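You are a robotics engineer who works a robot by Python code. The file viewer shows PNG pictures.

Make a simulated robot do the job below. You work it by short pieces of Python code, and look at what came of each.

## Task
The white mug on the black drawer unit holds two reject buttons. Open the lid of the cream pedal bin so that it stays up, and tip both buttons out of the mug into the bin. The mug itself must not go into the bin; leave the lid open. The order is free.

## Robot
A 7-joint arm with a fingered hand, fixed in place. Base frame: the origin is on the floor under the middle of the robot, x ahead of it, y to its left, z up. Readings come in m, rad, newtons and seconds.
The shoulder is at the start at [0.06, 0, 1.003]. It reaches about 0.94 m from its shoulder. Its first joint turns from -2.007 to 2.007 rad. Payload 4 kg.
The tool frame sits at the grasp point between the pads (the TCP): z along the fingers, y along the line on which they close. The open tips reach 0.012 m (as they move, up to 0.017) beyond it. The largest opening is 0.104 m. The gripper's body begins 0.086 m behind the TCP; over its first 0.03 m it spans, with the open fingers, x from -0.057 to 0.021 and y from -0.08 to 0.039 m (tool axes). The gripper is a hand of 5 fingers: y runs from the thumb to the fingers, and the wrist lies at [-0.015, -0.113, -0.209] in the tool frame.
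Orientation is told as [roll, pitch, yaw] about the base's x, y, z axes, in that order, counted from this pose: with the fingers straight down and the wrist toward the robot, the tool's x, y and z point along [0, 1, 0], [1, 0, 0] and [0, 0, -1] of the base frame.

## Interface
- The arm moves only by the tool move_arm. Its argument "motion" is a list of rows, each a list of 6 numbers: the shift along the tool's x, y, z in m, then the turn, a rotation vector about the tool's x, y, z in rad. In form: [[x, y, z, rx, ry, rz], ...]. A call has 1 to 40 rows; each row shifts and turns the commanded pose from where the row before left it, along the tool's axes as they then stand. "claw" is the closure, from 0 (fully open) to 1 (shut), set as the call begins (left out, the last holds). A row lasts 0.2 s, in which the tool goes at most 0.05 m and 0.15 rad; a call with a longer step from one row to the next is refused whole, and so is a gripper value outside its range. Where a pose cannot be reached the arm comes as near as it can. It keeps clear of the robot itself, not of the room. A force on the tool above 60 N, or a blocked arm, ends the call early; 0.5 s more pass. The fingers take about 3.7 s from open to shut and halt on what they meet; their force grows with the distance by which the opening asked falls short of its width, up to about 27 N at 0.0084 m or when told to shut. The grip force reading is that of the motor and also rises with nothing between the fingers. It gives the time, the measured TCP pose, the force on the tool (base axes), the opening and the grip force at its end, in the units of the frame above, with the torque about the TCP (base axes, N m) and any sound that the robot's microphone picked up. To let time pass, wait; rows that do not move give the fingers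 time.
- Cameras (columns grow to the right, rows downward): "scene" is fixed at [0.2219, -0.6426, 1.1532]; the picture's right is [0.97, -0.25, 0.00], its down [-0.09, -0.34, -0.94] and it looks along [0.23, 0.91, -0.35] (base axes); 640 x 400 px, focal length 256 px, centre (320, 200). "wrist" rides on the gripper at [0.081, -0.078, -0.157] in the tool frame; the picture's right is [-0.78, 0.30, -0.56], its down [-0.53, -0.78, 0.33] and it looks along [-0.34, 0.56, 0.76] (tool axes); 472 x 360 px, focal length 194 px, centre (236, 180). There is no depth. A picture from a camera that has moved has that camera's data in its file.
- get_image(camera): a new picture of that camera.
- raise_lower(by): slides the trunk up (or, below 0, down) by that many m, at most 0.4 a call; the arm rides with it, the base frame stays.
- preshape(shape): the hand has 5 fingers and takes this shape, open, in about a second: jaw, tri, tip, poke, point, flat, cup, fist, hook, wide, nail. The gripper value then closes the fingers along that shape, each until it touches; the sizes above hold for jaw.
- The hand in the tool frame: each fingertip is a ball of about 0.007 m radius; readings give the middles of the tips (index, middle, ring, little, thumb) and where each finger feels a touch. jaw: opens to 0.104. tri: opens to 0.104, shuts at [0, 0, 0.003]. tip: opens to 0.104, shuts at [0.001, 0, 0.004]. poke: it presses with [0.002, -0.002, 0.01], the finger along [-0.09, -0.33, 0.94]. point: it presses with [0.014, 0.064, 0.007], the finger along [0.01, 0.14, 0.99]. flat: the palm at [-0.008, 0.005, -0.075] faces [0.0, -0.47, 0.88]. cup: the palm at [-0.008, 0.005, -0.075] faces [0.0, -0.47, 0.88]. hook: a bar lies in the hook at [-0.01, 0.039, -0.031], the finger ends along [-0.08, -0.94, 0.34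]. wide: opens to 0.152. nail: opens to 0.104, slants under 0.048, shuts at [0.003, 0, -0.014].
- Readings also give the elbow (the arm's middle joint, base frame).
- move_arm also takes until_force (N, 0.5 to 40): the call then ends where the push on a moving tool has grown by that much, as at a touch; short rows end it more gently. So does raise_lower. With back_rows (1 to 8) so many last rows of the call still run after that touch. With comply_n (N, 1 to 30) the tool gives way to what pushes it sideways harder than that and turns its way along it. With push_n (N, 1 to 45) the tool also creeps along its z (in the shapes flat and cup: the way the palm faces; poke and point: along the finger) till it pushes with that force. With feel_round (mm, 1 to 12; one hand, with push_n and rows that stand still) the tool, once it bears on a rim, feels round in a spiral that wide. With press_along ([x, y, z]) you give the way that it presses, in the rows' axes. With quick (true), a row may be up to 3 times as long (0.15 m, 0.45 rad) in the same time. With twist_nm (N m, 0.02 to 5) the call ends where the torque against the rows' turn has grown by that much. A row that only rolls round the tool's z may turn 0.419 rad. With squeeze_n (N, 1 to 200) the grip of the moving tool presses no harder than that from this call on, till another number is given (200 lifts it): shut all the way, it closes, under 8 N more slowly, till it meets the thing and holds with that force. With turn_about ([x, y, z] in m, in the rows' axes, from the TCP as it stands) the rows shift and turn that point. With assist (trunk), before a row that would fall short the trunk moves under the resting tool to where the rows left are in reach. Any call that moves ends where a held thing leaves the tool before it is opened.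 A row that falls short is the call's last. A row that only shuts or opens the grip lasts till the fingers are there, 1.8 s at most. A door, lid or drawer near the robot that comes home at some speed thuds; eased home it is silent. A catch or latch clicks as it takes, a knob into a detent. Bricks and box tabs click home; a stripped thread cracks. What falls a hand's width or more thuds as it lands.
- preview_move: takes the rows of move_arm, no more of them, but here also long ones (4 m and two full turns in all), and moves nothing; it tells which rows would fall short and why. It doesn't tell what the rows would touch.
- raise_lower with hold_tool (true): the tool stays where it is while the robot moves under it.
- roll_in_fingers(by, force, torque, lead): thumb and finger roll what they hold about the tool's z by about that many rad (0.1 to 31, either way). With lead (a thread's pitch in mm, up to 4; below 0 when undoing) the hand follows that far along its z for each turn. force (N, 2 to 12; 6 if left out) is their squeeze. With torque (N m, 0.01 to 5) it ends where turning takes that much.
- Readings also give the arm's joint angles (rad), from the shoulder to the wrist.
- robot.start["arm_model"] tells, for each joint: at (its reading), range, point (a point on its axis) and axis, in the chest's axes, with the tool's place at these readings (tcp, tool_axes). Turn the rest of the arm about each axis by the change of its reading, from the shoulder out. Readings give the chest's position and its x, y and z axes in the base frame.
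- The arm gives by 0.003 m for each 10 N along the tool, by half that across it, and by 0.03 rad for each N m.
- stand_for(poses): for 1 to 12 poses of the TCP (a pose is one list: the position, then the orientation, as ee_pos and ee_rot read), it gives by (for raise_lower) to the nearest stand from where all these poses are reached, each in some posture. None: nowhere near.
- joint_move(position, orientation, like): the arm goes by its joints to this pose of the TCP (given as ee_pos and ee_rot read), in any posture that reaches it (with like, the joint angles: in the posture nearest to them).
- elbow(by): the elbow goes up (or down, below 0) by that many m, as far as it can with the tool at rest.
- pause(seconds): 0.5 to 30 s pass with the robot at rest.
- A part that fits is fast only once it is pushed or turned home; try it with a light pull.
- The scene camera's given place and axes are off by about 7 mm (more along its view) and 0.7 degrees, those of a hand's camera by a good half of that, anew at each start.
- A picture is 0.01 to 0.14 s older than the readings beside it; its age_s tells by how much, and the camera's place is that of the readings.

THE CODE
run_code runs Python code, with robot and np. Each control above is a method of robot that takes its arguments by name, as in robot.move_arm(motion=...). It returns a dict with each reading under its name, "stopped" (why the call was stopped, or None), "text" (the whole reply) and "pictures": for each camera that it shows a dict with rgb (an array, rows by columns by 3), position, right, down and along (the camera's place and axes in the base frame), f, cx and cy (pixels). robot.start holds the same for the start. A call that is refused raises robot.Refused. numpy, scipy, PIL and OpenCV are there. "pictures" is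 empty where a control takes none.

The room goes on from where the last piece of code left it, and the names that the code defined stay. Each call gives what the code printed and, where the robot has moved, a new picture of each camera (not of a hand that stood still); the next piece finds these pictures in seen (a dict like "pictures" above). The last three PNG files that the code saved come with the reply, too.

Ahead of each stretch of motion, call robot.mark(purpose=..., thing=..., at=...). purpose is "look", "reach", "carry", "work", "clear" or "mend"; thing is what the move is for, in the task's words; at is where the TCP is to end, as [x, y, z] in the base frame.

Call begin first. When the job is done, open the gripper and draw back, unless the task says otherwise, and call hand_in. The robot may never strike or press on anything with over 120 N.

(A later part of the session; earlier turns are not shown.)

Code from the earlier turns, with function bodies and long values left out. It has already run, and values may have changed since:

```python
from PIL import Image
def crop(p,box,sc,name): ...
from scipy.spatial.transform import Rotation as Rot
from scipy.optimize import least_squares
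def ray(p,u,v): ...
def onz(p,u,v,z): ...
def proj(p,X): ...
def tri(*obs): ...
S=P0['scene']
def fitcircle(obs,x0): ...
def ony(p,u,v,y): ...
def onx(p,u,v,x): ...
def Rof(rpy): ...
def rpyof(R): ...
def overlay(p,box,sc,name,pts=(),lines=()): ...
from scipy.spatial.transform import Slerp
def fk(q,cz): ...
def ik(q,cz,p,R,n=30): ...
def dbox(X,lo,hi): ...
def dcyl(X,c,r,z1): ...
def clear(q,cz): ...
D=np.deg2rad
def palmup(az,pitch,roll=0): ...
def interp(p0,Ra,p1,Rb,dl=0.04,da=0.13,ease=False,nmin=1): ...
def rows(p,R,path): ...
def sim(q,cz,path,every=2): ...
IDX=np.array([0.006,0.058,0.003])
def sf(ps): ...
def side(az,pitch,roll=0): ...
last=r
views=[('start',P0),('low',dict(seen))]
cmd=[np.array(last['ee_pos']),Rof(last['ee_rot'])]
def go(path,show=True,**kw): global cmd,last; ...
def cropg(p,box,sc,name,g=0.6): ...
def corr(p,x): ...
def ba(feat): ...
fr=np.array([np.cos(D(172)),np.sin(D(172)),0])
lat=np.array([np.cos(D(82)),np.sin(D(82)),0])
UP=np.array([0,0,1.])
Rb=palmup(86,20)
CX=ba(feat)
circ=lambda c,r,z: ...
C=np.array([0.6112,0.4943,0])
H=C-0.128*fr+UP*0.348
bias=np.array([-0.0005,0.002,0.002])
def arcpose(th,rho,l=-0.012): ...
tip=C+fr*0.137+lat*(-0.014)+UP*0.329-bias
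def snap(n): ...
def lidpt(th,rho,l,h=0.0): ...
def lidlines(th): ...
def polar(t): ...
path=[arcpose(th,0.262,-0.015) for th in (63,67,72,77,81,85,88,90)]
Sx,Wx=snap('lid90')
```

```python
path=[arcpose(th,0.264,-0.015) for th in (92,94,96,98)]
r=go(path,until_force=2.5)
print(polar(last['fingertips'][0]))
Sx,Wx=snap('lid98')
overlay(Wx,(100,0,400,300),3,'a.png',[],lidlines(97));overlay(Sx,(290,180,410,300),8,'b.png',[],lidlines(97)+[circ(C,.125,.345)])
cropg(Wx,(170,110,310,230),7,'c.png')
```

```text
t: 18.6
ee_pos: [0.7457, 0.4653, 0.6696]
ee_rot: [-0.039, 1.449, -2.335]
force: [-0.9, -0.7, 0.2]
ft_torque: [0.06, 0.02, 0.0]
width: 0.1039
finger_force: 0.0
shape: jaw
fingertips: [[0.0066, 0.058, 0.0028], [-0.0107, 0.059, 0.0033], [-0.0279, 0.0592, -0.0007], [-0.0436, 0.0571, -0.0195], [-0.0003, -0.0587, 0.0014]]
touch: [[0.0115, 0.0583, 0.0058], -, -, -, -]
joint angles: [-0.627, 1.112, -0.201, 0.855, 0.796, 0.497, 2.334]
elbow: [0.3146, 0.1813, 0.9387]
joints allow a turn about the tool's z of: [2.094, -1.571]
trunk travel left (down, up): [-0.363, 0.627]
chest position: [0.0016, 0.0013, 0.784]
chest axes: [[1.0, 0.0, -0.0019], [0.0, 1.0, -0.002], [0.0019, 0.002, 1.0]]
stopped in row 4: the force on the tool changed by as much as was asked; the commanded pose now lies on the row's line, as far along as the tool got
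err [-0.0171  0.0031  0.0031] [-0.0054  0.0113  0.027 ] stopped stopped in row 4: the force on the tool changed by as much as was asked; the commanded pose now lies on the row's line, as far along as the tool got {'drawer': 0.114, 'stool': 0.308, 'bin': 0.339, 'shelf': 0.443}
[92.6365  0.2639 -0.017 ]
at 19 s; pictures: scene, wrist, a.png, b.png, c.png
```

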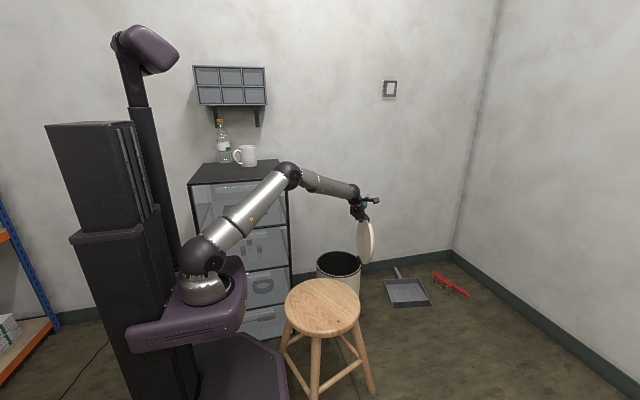

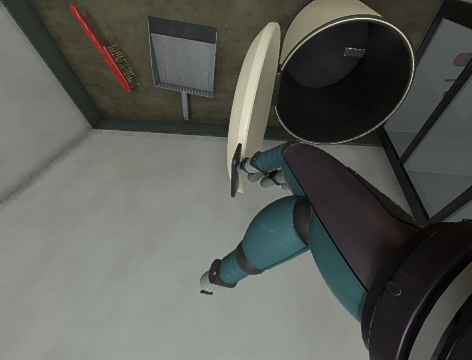

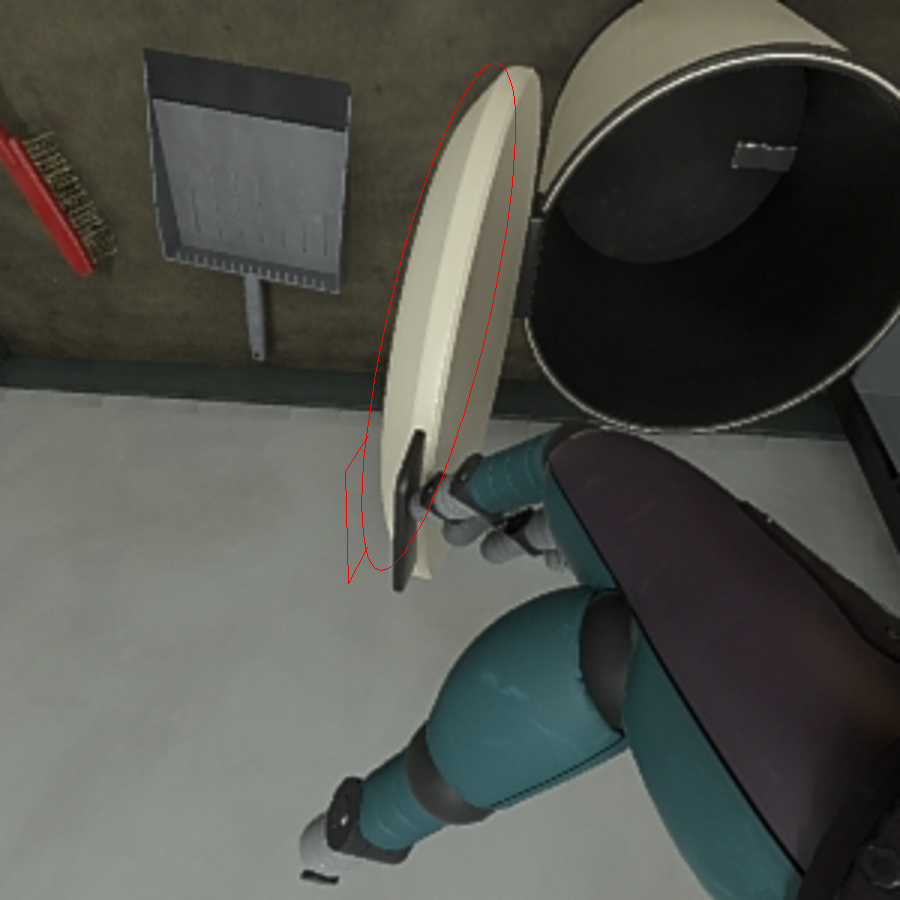

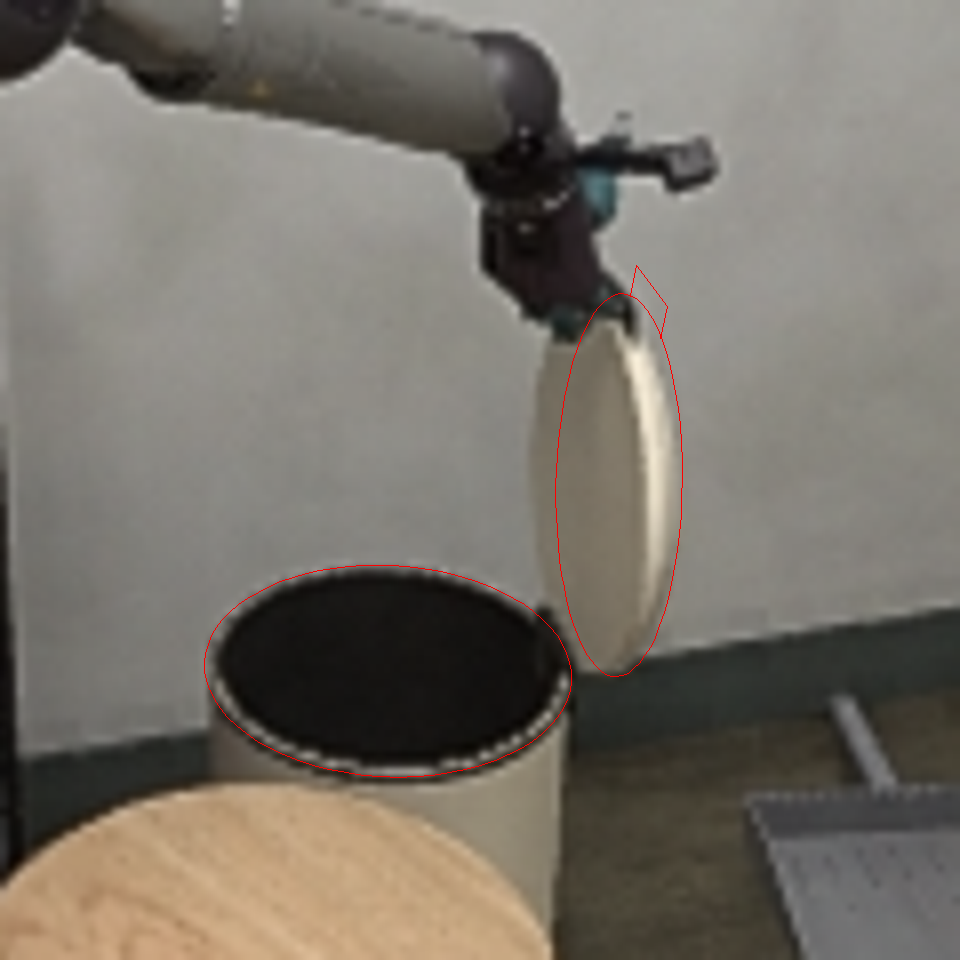

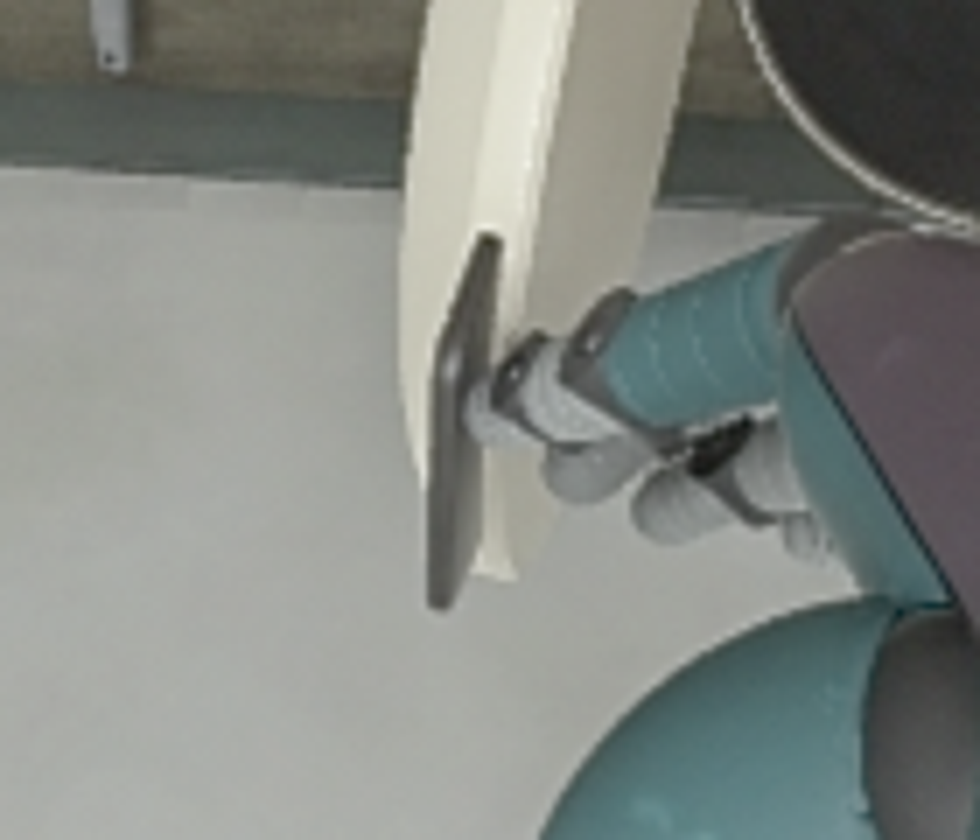

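```python
import cv2
V=dict(views)
def shift(a,b,box):
    x0,y0,x1,y1=box
    A=cv2.cvtColor(a['rgb'],cv2.COLOR_RGB2GRAY).astype(np.float32)[y0:y1,x0:x1];B=cv2.cvtColor(b['rgb'],cv2.COLOR_RGB2GRAY).astype(np.float32)[y0:y1,x0:x1]
    M=np.eye(2,3,dtype=np.float32);cc,M=cv2.findTransformECC(A,B,M,cv2.MOTION_TRANSLATION,(3,100,1e-6),None,1);return M[:,2],cc
for n in ('lid90','lid98'): print(n,shift(V['lid60']['scene'],V[n]['scene'],(310,248,345,279)))
def rectify(p,z,c,half=0.17,n=680):
    g=np.linspace(-half,half,n);X,Y=np.meshgrid(c[0]+g,c[1]-g)
    uv=proj(p,np.stack([X,Y,np.full_like(X,z)],-1)).astype(np.float32)-0.5
    return cv2.remap(p['rgb'],uv[...,0],uv[...,1],cv2.INTER_CUBIC)
ims=[rectify(corr(V[n]['wrist'],CX),.345,C) for n in ('lid60','lid90','lid98')]
for i in (0,1): print(shift({'rgb':ims[i]},{'rgb':ims[i+1]},(60,330,400,620)))
Image.fromarray(np.hstack(ims[1:])).save('a.png')
```

```text
lid90 (array([0.0332, 0.0364], dtype=float32), 0.9973462243337461)
lid98 (array([0.2022, 0.2679], dtype=float32), 0.9662115681471373)
(array([-2.3437,  2.0728], dtype=float32), 0.5242519925682738)
(array([-0.858 ,  7.3837], dtype=float32), 0.9535684884644675)
at 19 s; pictures: a.png
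```

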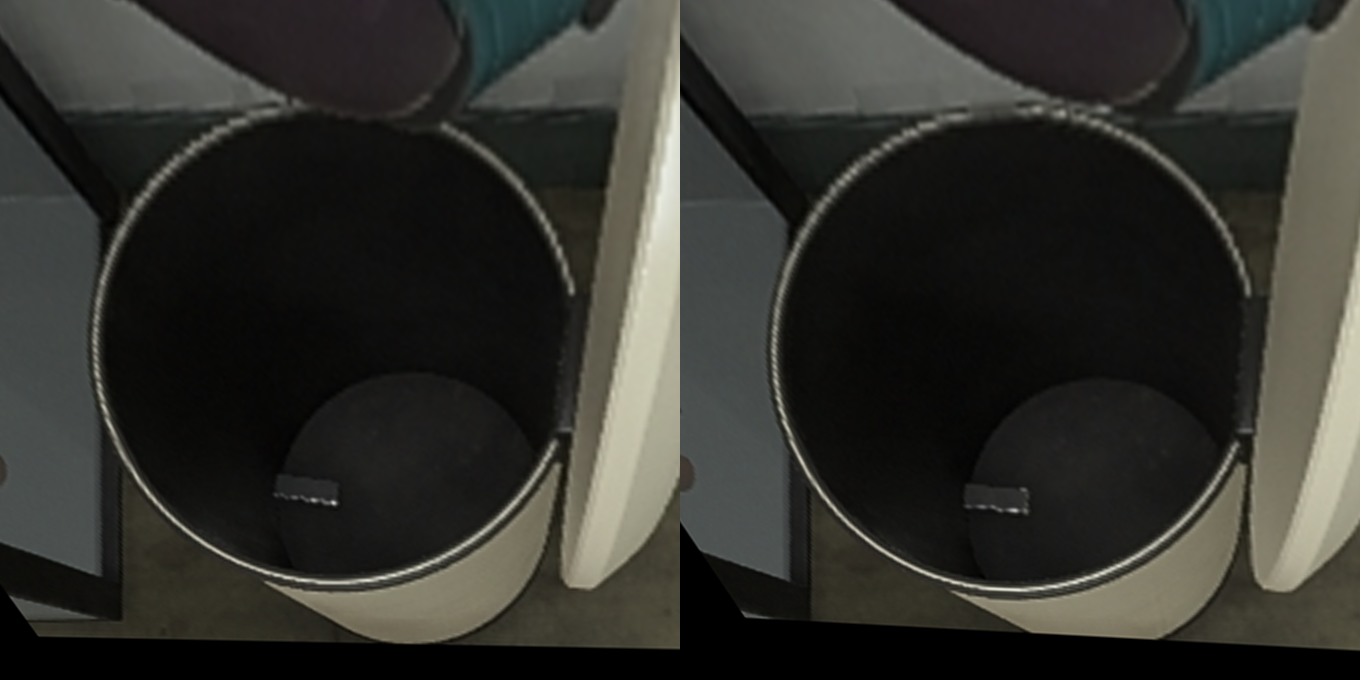

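```python
path=[arcpose(th,rho,-0.015) for th,rho in ((92,.265),(88,.265),(83,.265),(79,.265))]
robot.mark(purpose="clear",thing="lid of the cream pedal bin",at=[float(a) for a in path[-1][0]])
r=go(path)
Sx,Wx=snap('back')
overlay(Wx,(100,0,400,300),3,'a.png',[],lidlines(92));overlay(Sx,(290,180,410,300),8,'b.png',[],lidlines(92)+[circ(C,.125,.345)])
avg=np.mean([v['scene']['rgb'].astype(float) for n,v in views[2:]],0)
Sa=dict(Sx);Sa['rgb']=avg.astype(np.uint8)
cropg(Sa,(180,110,300,190),10,'c.png',0.9)
```

```text
t: 20.2
ee_pos: [0.6776, 0.4757, 0.6597]
ee_rot: [0.033, 1.415, -2.154]
force: [-0.2, -0.1, 1.2]
ft_torque: [-0.03, 0.01, -0.06]
width: 0.1039
finger_force: 0.0
shape: jaw
fingertips: [[0.0063, 0.0587, 0.0031], [-0.0107, 0.059, 0.0033], [-0.0279, 0.0592, -0.0007], [-0.0436, 0.0571, -0.0195], [-0.0003, -0.0587, 0.0014]]
joint angles: [-0.628, 0.974, -0.08, 1.121, 0.813, 0.419, 2.143]
elbow: [0.2942, 0.1687, 0.9825]
joints allow a turn about the tool's z of: [2.618, -2.443]
trunk travel left (down, up): [-0.363, 0.627]
chest position: [0.0015, 0.0012, 0.7841]
chest axes: [[1.0, 0.0, -0.0018], [0.0, 1.0, -0.0019], [0.0018, 0.0019, 1.0]]
err [ 0.0004 -0.0007 -0.0026] [ 0.002  -0.0076 -0.0107] stopped None {'drawer': 0.107, 'stool': 0.284, 'bin': 0.334, 'shelf': 0.434}
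at 20 s; pictures: scene, wrist, a.png, b.png, c.png
```

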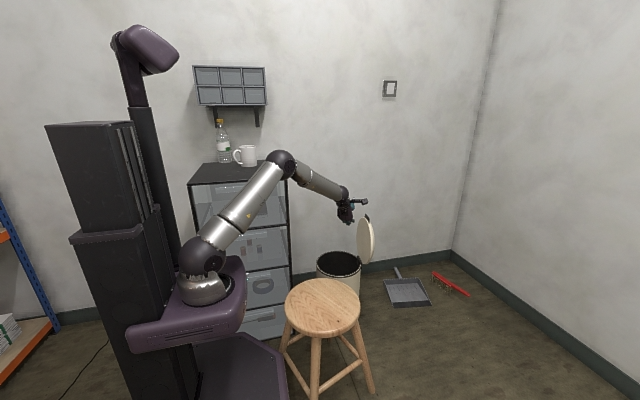

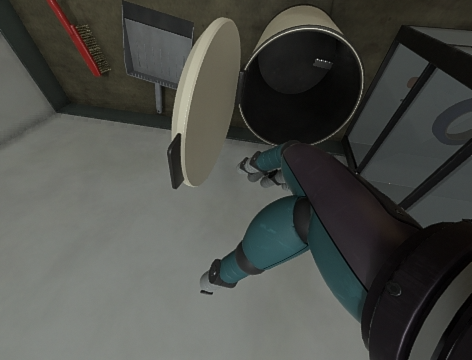

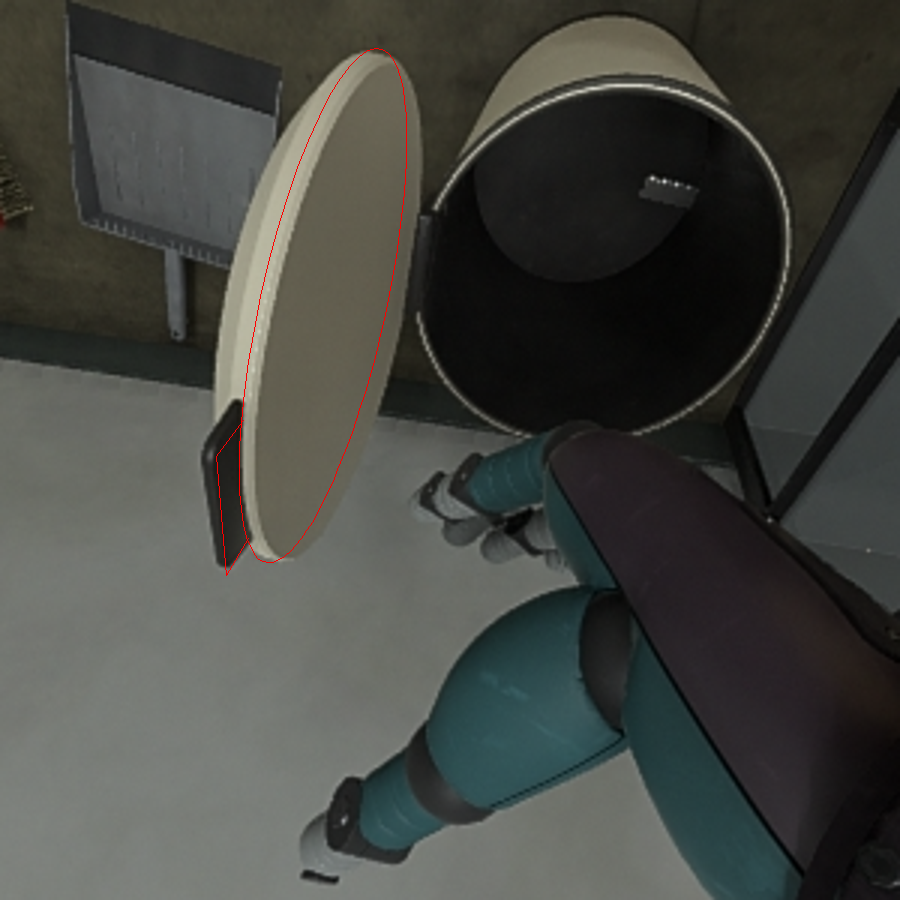

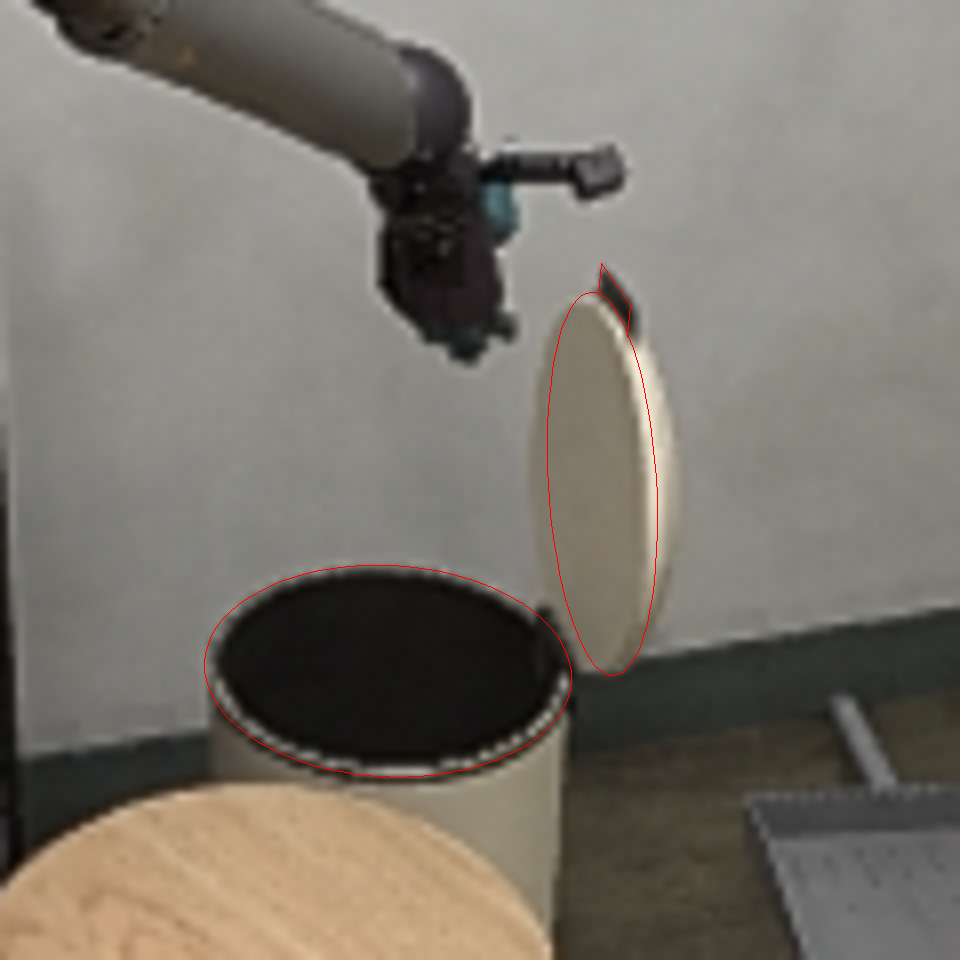

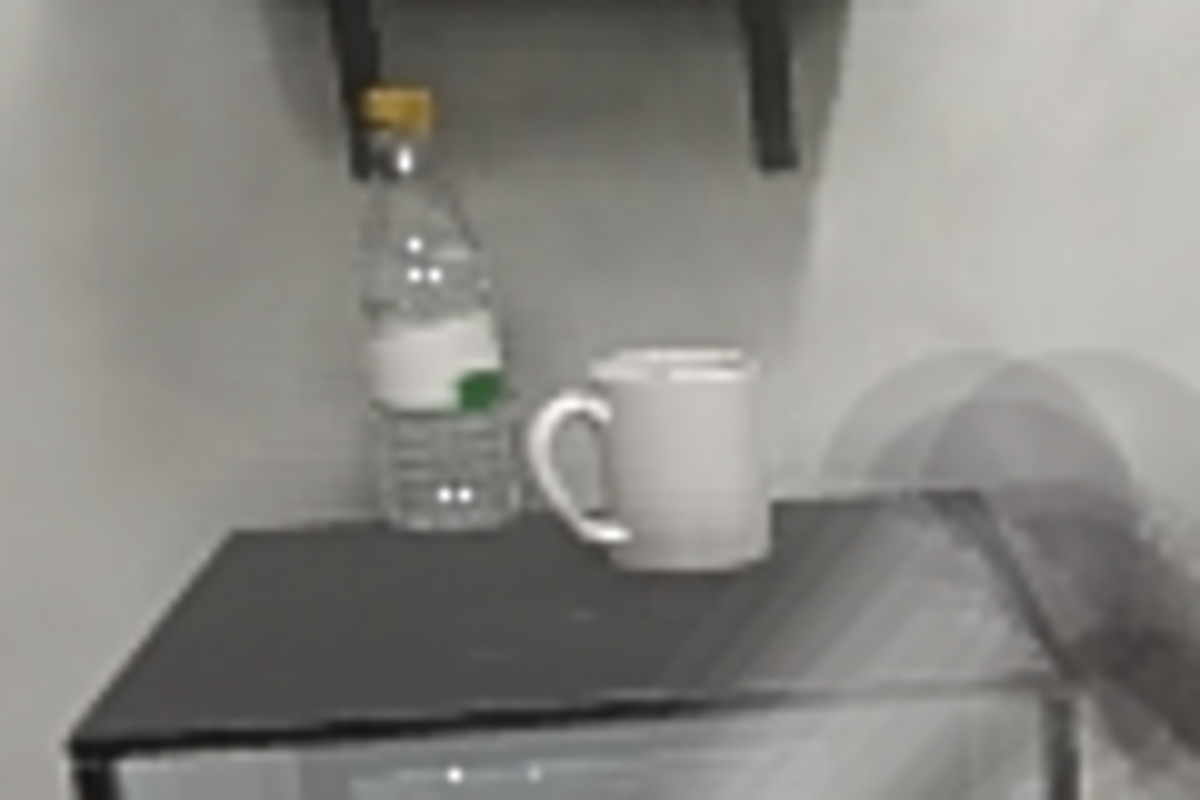

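```python
Sc=corr(S,CX)
c=ony(Sc,190+775/8,100+612/8,0.395);print('top front corner',c,'foot',onz(Sc,294,334,0));zt=c[2]
print('back',onz(Sc,190+703/8,100+473/8,zt),'left',onz(Sc,187,110+74.2,zt),onz(Sc,203.3,163.4,zt))
m=onz(Sc,180+69,110+57.2,zt);print('mug front foot',m, ony(Sc,180+60,110+45,m[1]+.04),ony(Sc,180+76.5,110+45,m[1]+.04),ony(Sc,180+67.5,110+36.5,m[1]+.04))
print('bottle',onz(Sc,180+45,110+53,zt))
# resync the commanded pose
cmd=[np.array(last['ee_pos'])-[0.0005,0.001,-0.0005],Rof(last['ee_rot'])]
def spline(keys,dl=0.04,da=0.125):
    from scipy.interpolate import CubicSpline
    from scipy.spatial.transform import RotationSpline
    ps=np.array([k[0] for k in keys]);Rs=Rot.from_matrix([k[1] for k in keys])
    t=np.r_[0,np.cumsum([max(np.linalg.norm(ps[i+1]-ps[i])/dl,(Rs[i+1]*Rs[i].inv()).magnitude()/da) for i in range(len(ps)-1)])]
    cs=CubicSpline(t,ps,bc_type='natural');rs=Slerp(t,Rs)
    T=np.linspace(0,t[-1],600);Pp=cs(T);RR=rs(T)
    cost=np.r_[0,np.cumsum(np.maximum(np.linalg.norm(np.diff(Pp,axis=0),axis=1)/dl,(RR[1:]*RR[:-1].inv()).magnitude()/da))]
    n=int(np.ceil(cost[-1]))+2
    w=np.ones(n);w[0]=w[-1]=.3;w[1]=w[-2]=.7
    tt=np.interp(np.cumsum(w)/w.sum()*cost[-1],cost,T)
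    return [(cs(a),rs(min(a,t[-1])).as_matrix()) for a in tt]
Rg=side(158,15);pg=np.array([0.187,0.655,zt+0.062]);ppre=pg-Rg[:,2]*0.15+[0,0,0.01]
path=spline([tuple(cmd),(np.array([0.56,0.51,0.89]),side(105,12,42)),(ppre,Rg)])
sim(last['joint angles'],0.784,path+interp(ppre,Rg,pg,Rg))
print(robot.preview_move(motion=rows(*cmd,path+interp(ppre,Rg,pg,Rg)))['text'])
```

```text
top front corner [0.3422 0.395  0.8776] foot [0.3382 0.4069 0.    ]
back [0.3432 0.7779 0.8776] left [-0.0375  0.3849  0.8776] [-0.0391  0.7711  0.8776]
mug front foot [0.1891 0.6164 0.8776] [0.1521 0.6564 0.9312] [0.2297 0.6564 0.9273] [0.1911 0.6564 0.9703]
bottle [0.0686 0.7506 0.8776]
0 [0.675 0.475 0.668] [-0.62  0.97 -0.07  1.13  0.81  0.42  2.11] 0.0001 el [0.29 0.17 0.98] {'drawer': 0.108, 'stool': 0.286, 'bin': 0.337, 'shelf': 0.435}
2 [0.66  0.479 0.71 ] [-0.56  0.88  0.02  1.18  0.78  0.41  1.89] 0.0 el [0.29 0.14 1.01] {'drawer': 0.123, 'stool': 0.312, 'bin': 0.372, 'shelf': 0.436}
4 [0.643 0.484 0.758] [-0.5   0.8   0.12  1.21  0.74  0.43  1.66] 0.0 el [0.28 0.12 1.03] {'drawer': 0.139, 'stool': 0.345, 'bin': 0.414, 'shelf': 0.435}
6 [0.622 0.489 0.804] [-0.44  0.74  0.21  1.21  0.7   0.48  1.45] 0.0 el [0.27 0.1  1.04] {'drawer': 0.153, 'stool': 0.345, 'bin': 0.455, 'shelf': 0.429}
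8 [0.598 0.497 0.845] [-0.4   0.69  0.28  1.19  0.65  0.55  1.26] 0.0 el [0.27 0.09 1.05] {'drawer': 0.167, 'stool': 0.345, 'bin': 0.495, 'shelf': 0.407}
10 [0.569 0.507 0.882] [-0.38  0.66  0.34  1.16  0.61  0.63  1.08] 0.0 el [0.26 0.08 1.06] {'drawer': 0.169, 'stool': 0.345, 'bin': 0.531, 'shelf': 0.376}
12 [0.533 0.52  0.911] [-0.31  0.66  0.48  1.16  0.66  0.67  0.82] 0.0 el [0.26 0.06 1.06] {'drawer': 0.162, 'stool': 0.345, 'bin': 0.553, 'shelf': 0.351}
14 [0.492 0.535 0.935] [-0.25  0.68  0.63  1.15  0.72  0.72  0.57] 0.0 el [0.27 0.05 1.06] {'drawer': 0.151, 'stool': 0.345, 'bin': 0.567, 'shelf': 0.323}
16 [0.446 0.552 0.953] [-0.24  0.73  0.75  1.11  0.74  0.79  0.37] 0.0 el [0.29 0.06 1.05] {'drawer': 0.137, 'stool': 0.345, 'bin': 0.579, 'shelf': 0.289}
18 [0.398 0.571 0.969] [-0.28  0.78  0.83  1.05  0.73  0.88  0.2 ] 0.0 el [0.3  0.07 1.03] {'drawer': 0.124, 'stool': 0.345, 'bin': 0.59, 'shelf': 0.249}
20 [0.347 0.591 0.982] [-0.37  0.84  0.88  0.95  0.69  0.98  0.07] 0.0 el [0.3  0.09 1.02] {'drawer': 0.114, 'stool': 0.345, 'bin': 0.605, 'shelf': 0.203}
22 [0.321 0.601 0.988] [-0.43  0.87  0.9   0.88  0.66  1.05  0.02] 0.0 el [0.3  0.11 1.01] {'drawer': 0.112, 'stool': 0.345, 'bin': 0.614, 'shelf': 0.178}
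24 [0.254 0.628 0.964] [-0.46  0.83  0.94  1.07  0.7   0.85 -0.04] 0.0 el [0.29 0.11 1.02] {'drawer': 0.071, 'stool': 0.345, 'bin': 0.6, 'shelf': 0.141}
26 [0.187 0.655 0.94 ] [-0.53  0.82  0.98  1.19  0.73  0.68 -0.1 ] 0.0 el [0.28 0.13 1.02] {'drawer': 0.047, 'stool': 0.345, 'bin': 0.596, 'shelf': 0.12}
every row is in reach
fingertips at the last pose, as now bent (base frame): [[0.205, 0.714, 0.946], [0.208, 0.713, 0.929], [0.216, 0.709, 0.913], [0.236, 0.699, 0.904], [0.163, 0.603, 0.94]]
at 20 s; pictures: scene, wrist
```

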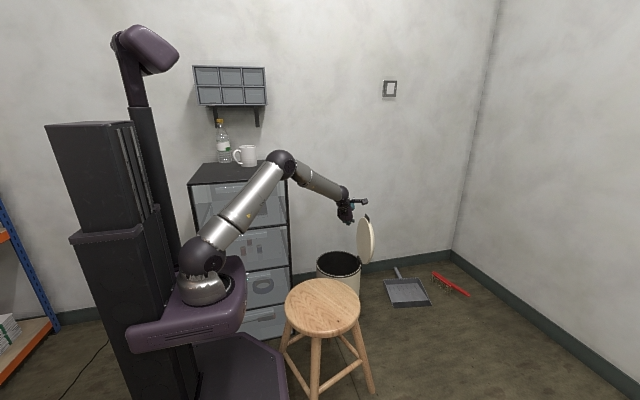

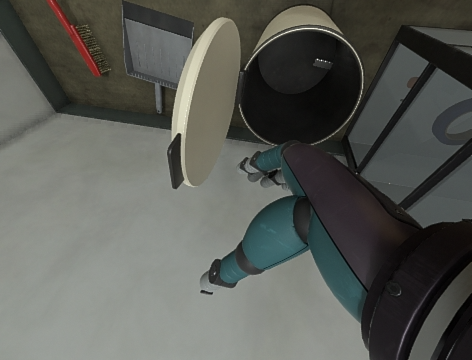

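```python
robot.mark(purpose="reach",thing="white mug",at=[float(a) for a in pg])
r=go(path)
Sx,Wx=snap('mugpre')
cropg(Wx,(120,120,300,300),6,'a.png',0.9)
```

```text
t: 25.6
ee_pos: [0.3225, 0.6059, 0.9905]
ee_rot: [1.308, 0.001, 1.185]
force: [0.2, 0.5, 0.8]
ft_torque: [0.03, 0.03, 0.03]
width: 0.1039
finger_force: 0.1
shape: jaw
fingertips: [[0.0063, 0.0587, 0.0031], [-0.0107, 0.059, 0.0033], [-0.0279, 0.0592, -0.0007], [-0.0436, 0.0571, -0.0195], [-0.0003, -0.0587, 0.0014]]
joint angles: [-0.442, 0.871, 0.897, 0.857, 0.651, 1.049, 0.033]
elbow: [0.303, 0.1139, 1.0086]
joints allow a turn about the tool's z of: [0.873, -1.222]
trunk travel left (down, up): [-0.363, 0.627]
chest position: [0.0013, 0.0013, 0.784]
chest axes: [[1.0, 0.0, -0.0015], [0.0, 1.0, -0.002], [0.0015, 0.002, 1.0]]
err [0.0012 0.0052 0.0021] [-0.0013 -0.0005 -0.0018] stopped None {'drawer': 0.115, 'stool': 0.345, 'bin': 0.618, 'shelf': 0.173}
at 26 s; pictures: scene, wrist, a.png
```

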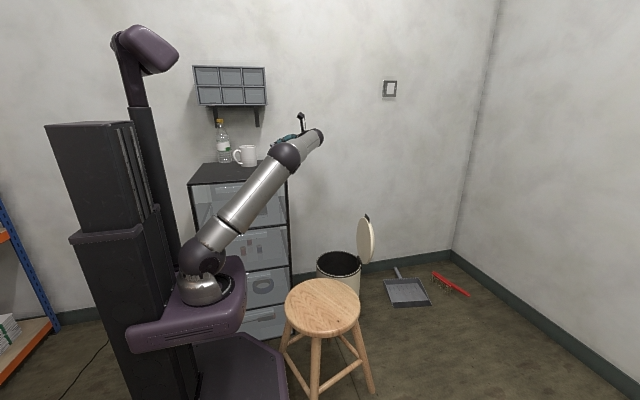

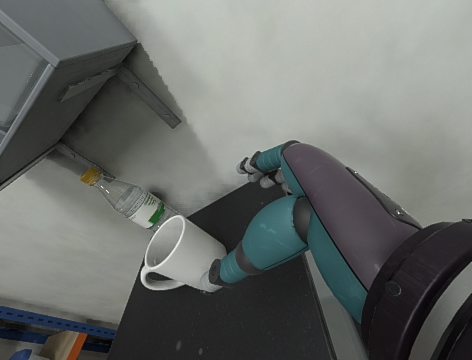

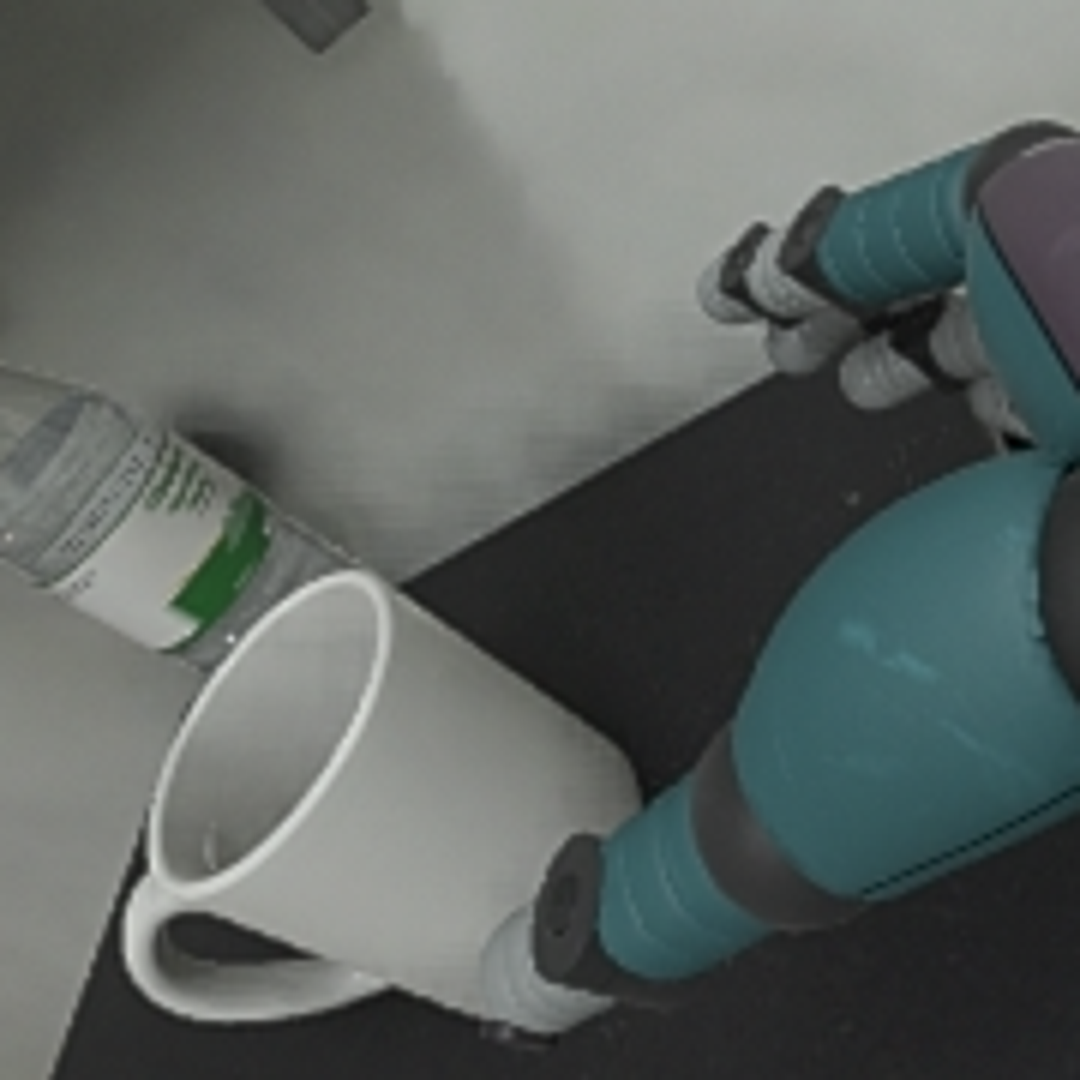

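```python
rimW=[(120+a/6,120+b/6) for a,b in [(352,569),(392,615),(380,690),(330,780),(260,860),(190,899),(150,860),(156,790),(195,705),(250,630),(305,583)]]
rimS=[(180+59.1,110+36.9),(180+75.8,110+36.3)]
def res(x):
    r=[]
    for u,v in rimW:
        X=onz(Wx,u,v,x[2]);r.append((np.hypot(X[0]-x[0],X[1]-x[1])-x[3])/0.001)
    uv=proj(Sc,np.array(circ(x,x[3],x[2])))
    r+=[(uv[:,0].min()-rimS[0][0])/.6,(uv[:,0].max()-rimS[1][0])/.6,(uv[:,1].mean()-146.5)/.8]
    return r
o=least_squares(res,[.19,.656,.97,.04]);print(o.x,np.round(o.fun,1),np.sqrt(np.diag(np.linalg.inv(o.jac.T@o.jac))))
M=o.x
def hl(az,ext=0.036): 
    d=np.array([np.cos(D(az)),np.sin(D(az)),0]);c=np.array([M[0],M[1],M[2]])
    return [c+d*a-UP*b for a,b in [(.038,.02),(.055,.015),(.038+ext,.035),(.06,.068),(.038,.08)]]
overlay(Wx,(120,180,260,310),7,'a.png',[],[circ(M,M[3],M[2]),circ(M,M[3]-.002,zt),hl(210),hl(220)])
overlay(dict(Sc,rgb=Sa['rgb']),(220,130,280,180),16,'b.png',[],[circ(M,M[3],M[2]),circ(M,M[3]-.002,zt),hl(210),hl(220)])
print('edge',onz(Wx,306,253,zt),onz(Wx,337,359,zt),'back',onz(Wx,188,216.5,zt),onz(Wx,249,182,zt),'left',onz(Wx,107,359,zt),onz(Wx,143,259,zt))
print('cap',tri((Wx,91,176),(Sc,180+39.8,110+11)))
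```

```text
[0.1918 0.637  0.9751 0.0399] [-0.7 -0.3  0.8 -0.2 -0.1  0.5 -0.6  0.1  0.   0.5  0.4 -0.5  0.5 -0.6] [0.002  0.0015 0.0012 0.0005]
edge [0.3487 0.6056 0.8776] [0.3474 0.51   0.8776] back [0.0989 0.7856 0.8776] [0.2783 0.7869 0.8776] left [-0.0405  0.5418  0.8776] [-0.0432  0.724   0.8776]
cap (array([0.0696, 0.7613, 1.0851]), [array([0., 0.]), array([ 0., -0.])])
at 26 s; pictures: a.png, b.png
```

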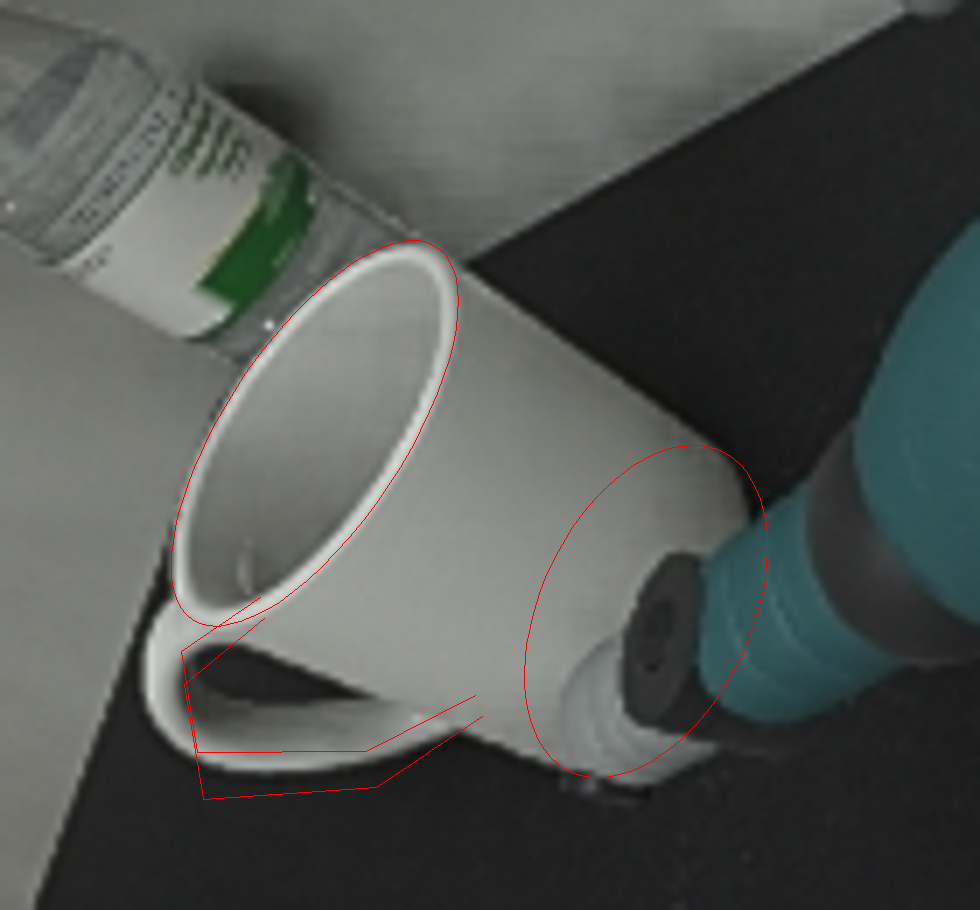

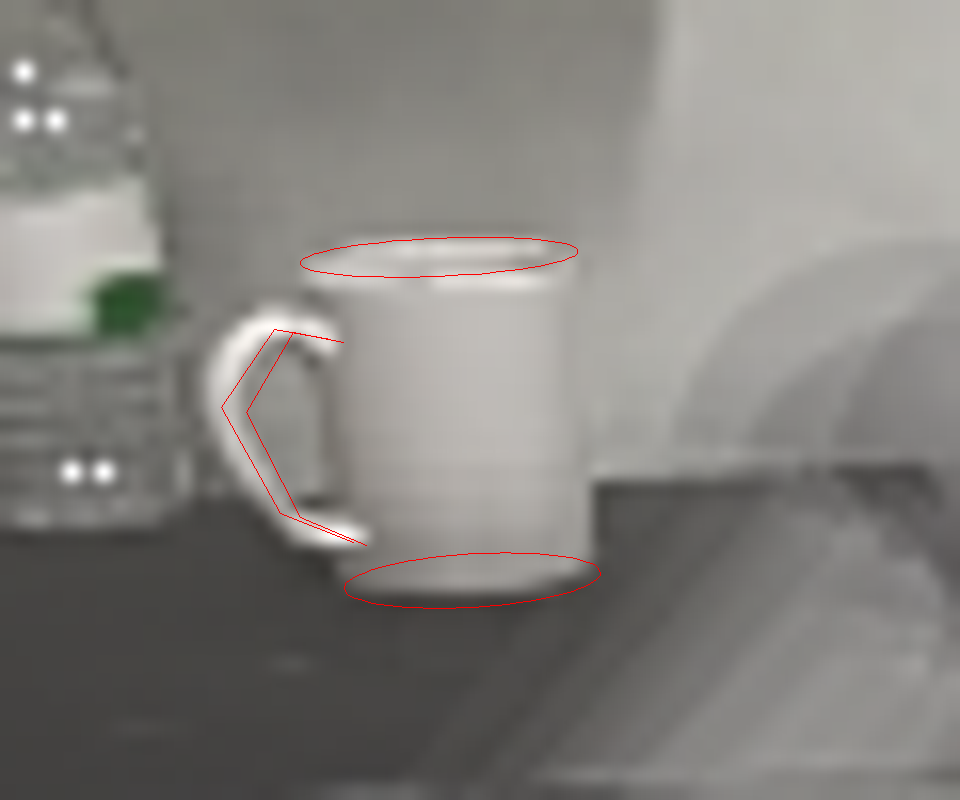

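```python
cmd=[np.array(last['ee_pos']),Rof(last['ee_rot'])]
Rg=side(160,15);Mc=np.array([0.191,0.637,0.940]);pg=Mc+np.r_[Rg[:2,2],0]*0.004
path=spline([tuple(cmd),(pg-Rg[:,2]*0.075,Rg),(pg-Rg[:,2]*0.035,Rg),(pg,Rg)],dl=0.02)
print(np.array([Rg.T@(p-pg) for p,_ in path]))
r=go(path)
Sx,Wx=snap('mugin')
overlay(Wx,(110,120,330,320),5,'a.png',[],[circ(M,M[3],M[2]),circ(M,M[3]-.002,.88)])
cropg(Sx,(210,100,310,190),10,'b.png',0.9)
```

```text
[[ 0.0117  0.0142 -0.1412]
 [ 0.0088  0.0106 -0.129 ]
 [ 0.0049  0.0059 -0.1113]
 [ 0.0018  0.0022 -0.0932]
 [-0.     -0.     -0.0748]
 [-0.0004 -0.0004 -0.0561]
 [-0.     -0.     -0.0374]
 [ 0.0001  0.0001 -0.0187]
 [ 0.      0.     -0.0056]
 [-0.     -0.     -0.    ]]
t: 28.2
ee_pos: [0.1877, 0.6362, 0.9384]
ee_rot: [1.313, 0.001, 1.223]
force: [-0.4, -0.3, 1.3]
ft_torque: [-0.01, -0.03, 0.03]
width: 0.1039
finger_force: 0.1
shape: jaw
fingertips: [[0.0063, 0.0587, 0.0031], [-0.0107, 0.059, 0.0033], [-0.0279, 0.0592, -0.0007], [-0.0436, 0.0571, -0.0195], [-0.0003, -0.0587, 0.0014]]
joint angles: [-0.469, 0.806, 1.012, 1.236, 0.747, 0.712, -0.129]
elbow: [0.2861, 0.115, 1.025]
joints allow a turn about the tool's z of: [1.396, -1.745]
trunk travel left (down, up): [-0.363, 0.627]
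chest position: [0.001, 0.0013, 0.7841]
chest axes: [[1.0, 0.0, -0.0012], [0.0, 1.0, -0.0021], [0.0012, 0.0021, 1.0]]
err [ 0.0003 -0.0021 -0.0016] [0.0004 0.0041 0.0013] stopped None {'drawer': 0.048, 'stool': 0.345, 'bin': 0.596, 'shelf': 0.136}
at 28 s; pictures: scene, wrist, a.png, b.png
```

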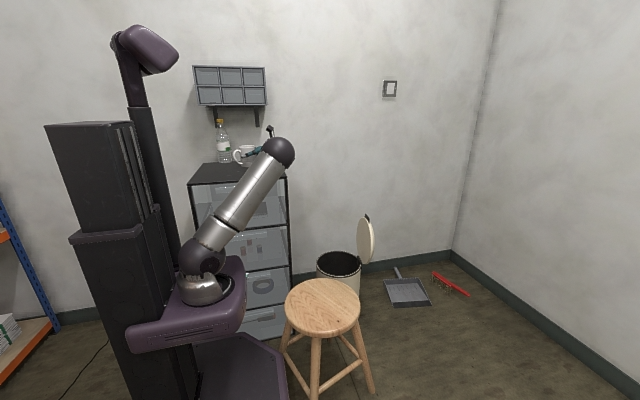

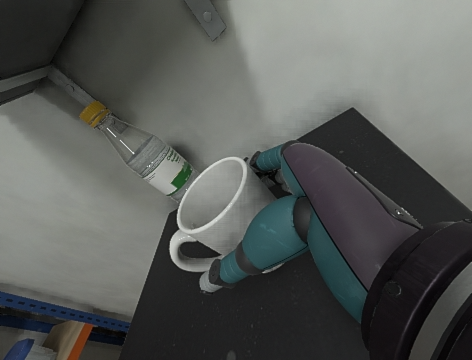

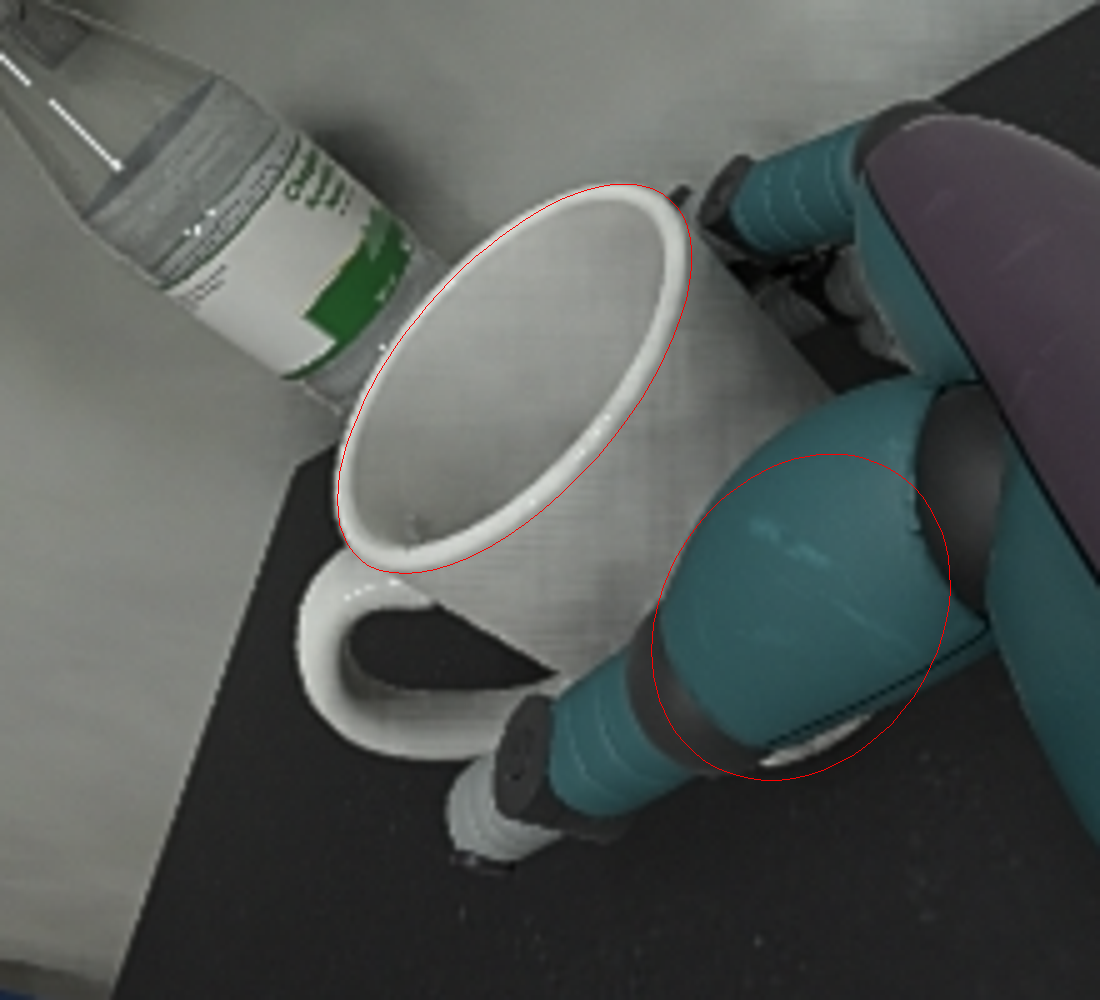

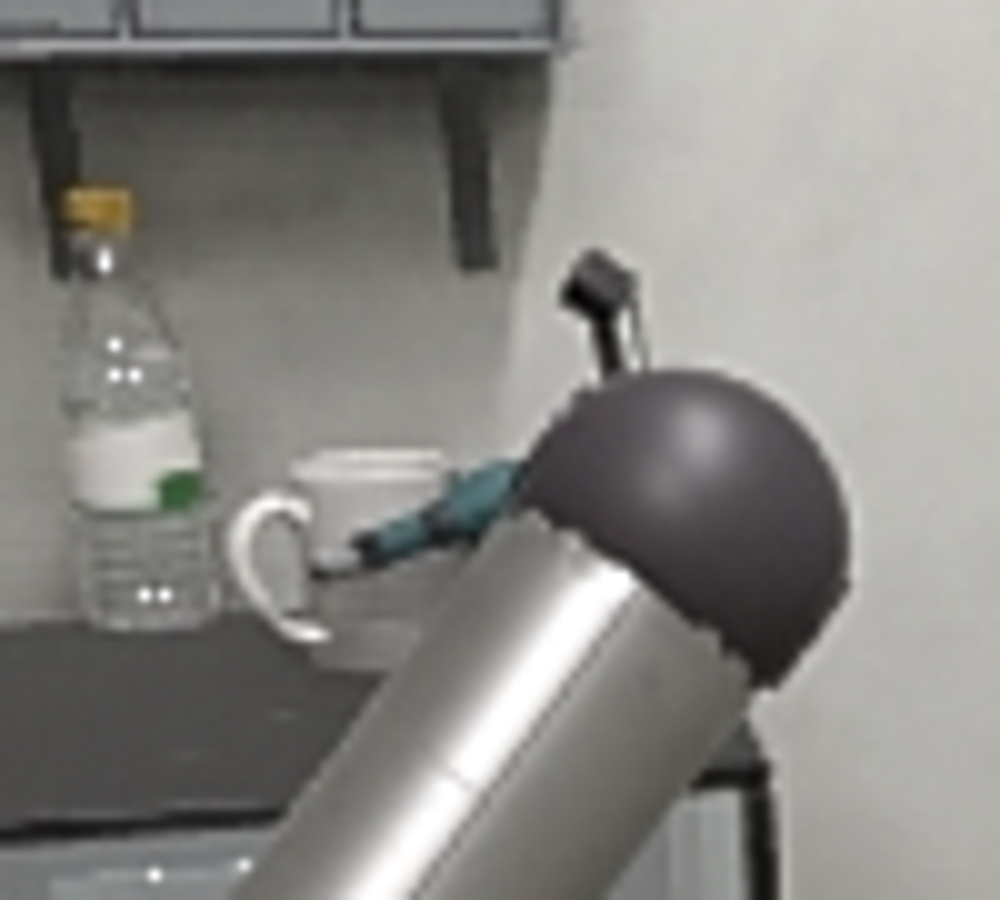

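```python
pg2=cmd[0]+cmd[1]@[0.001,0.002,0.002]
r=go([(pg2,Rg)]*8,claw=1.0,squeeze_n=24)
Sx,Wx=snap('grip')
overlay(Wx,(110,120,330,320),5,'a.png',[],[circ(M,M[3],M[2]),circ(M,M[3]-.002,.88)])
```

```text
t: 30.3
ee_pos: [0.1835, 0.6383, 0.9378]
ee_rot: [1.312, -0.001, 1.223]
force: [-1.1, -0.4, -0.2]
mean force: [-0.13, 0.0, -0.11]
ft_torque: [0.05, -0.04, 0.06]
width: 0.0678
finger_force: 23.8
shape: jaw
fingertips: [[0.0061, 0.0427, 0.0041], [-0.0114, 0.044, 0.0048], [-0.0283, 0.0431, -0.0001], [-0.0421, 0.0408, -0.0122], [0.0013, -0.0412, 0.0029]]
touch: [[0.0056, 0.0403, -0.0015], [-0.0115, 0.0399, 0.0021], [-0.0281, 0.0384, 0.0011], [-0.0411, 0.036, -0.0085], [-0.0003, -0.037, 0.0005]]
joint angles: [-0.48, 0.808, 1.009, 1.229, 0.745, 0.709, -0.127]
elbow: [0.2835, 0.1161, 1.0275]
joints allow a turn about the tool's z of: [1.396, -1.745]
trunk travel left (down, up): [-0.363, 0.627]
chest position: [0.0004, 0.0007, 0.7835]
chest axes: [[1.0, 0.0, -0.0011], [0.0, 1.0, -0.0021], [0.0011, 0.0021, 1.0]]
err [-0.0025 -0.0027 -0.0026] [0.002  0.0025 0.0013] stopped None {'drawer': 0.048, 'stool': 0.345, 'bin': 0.597, 'shelf': 0.133}
at 30 s; pictures: scene, wrist, a.png
```

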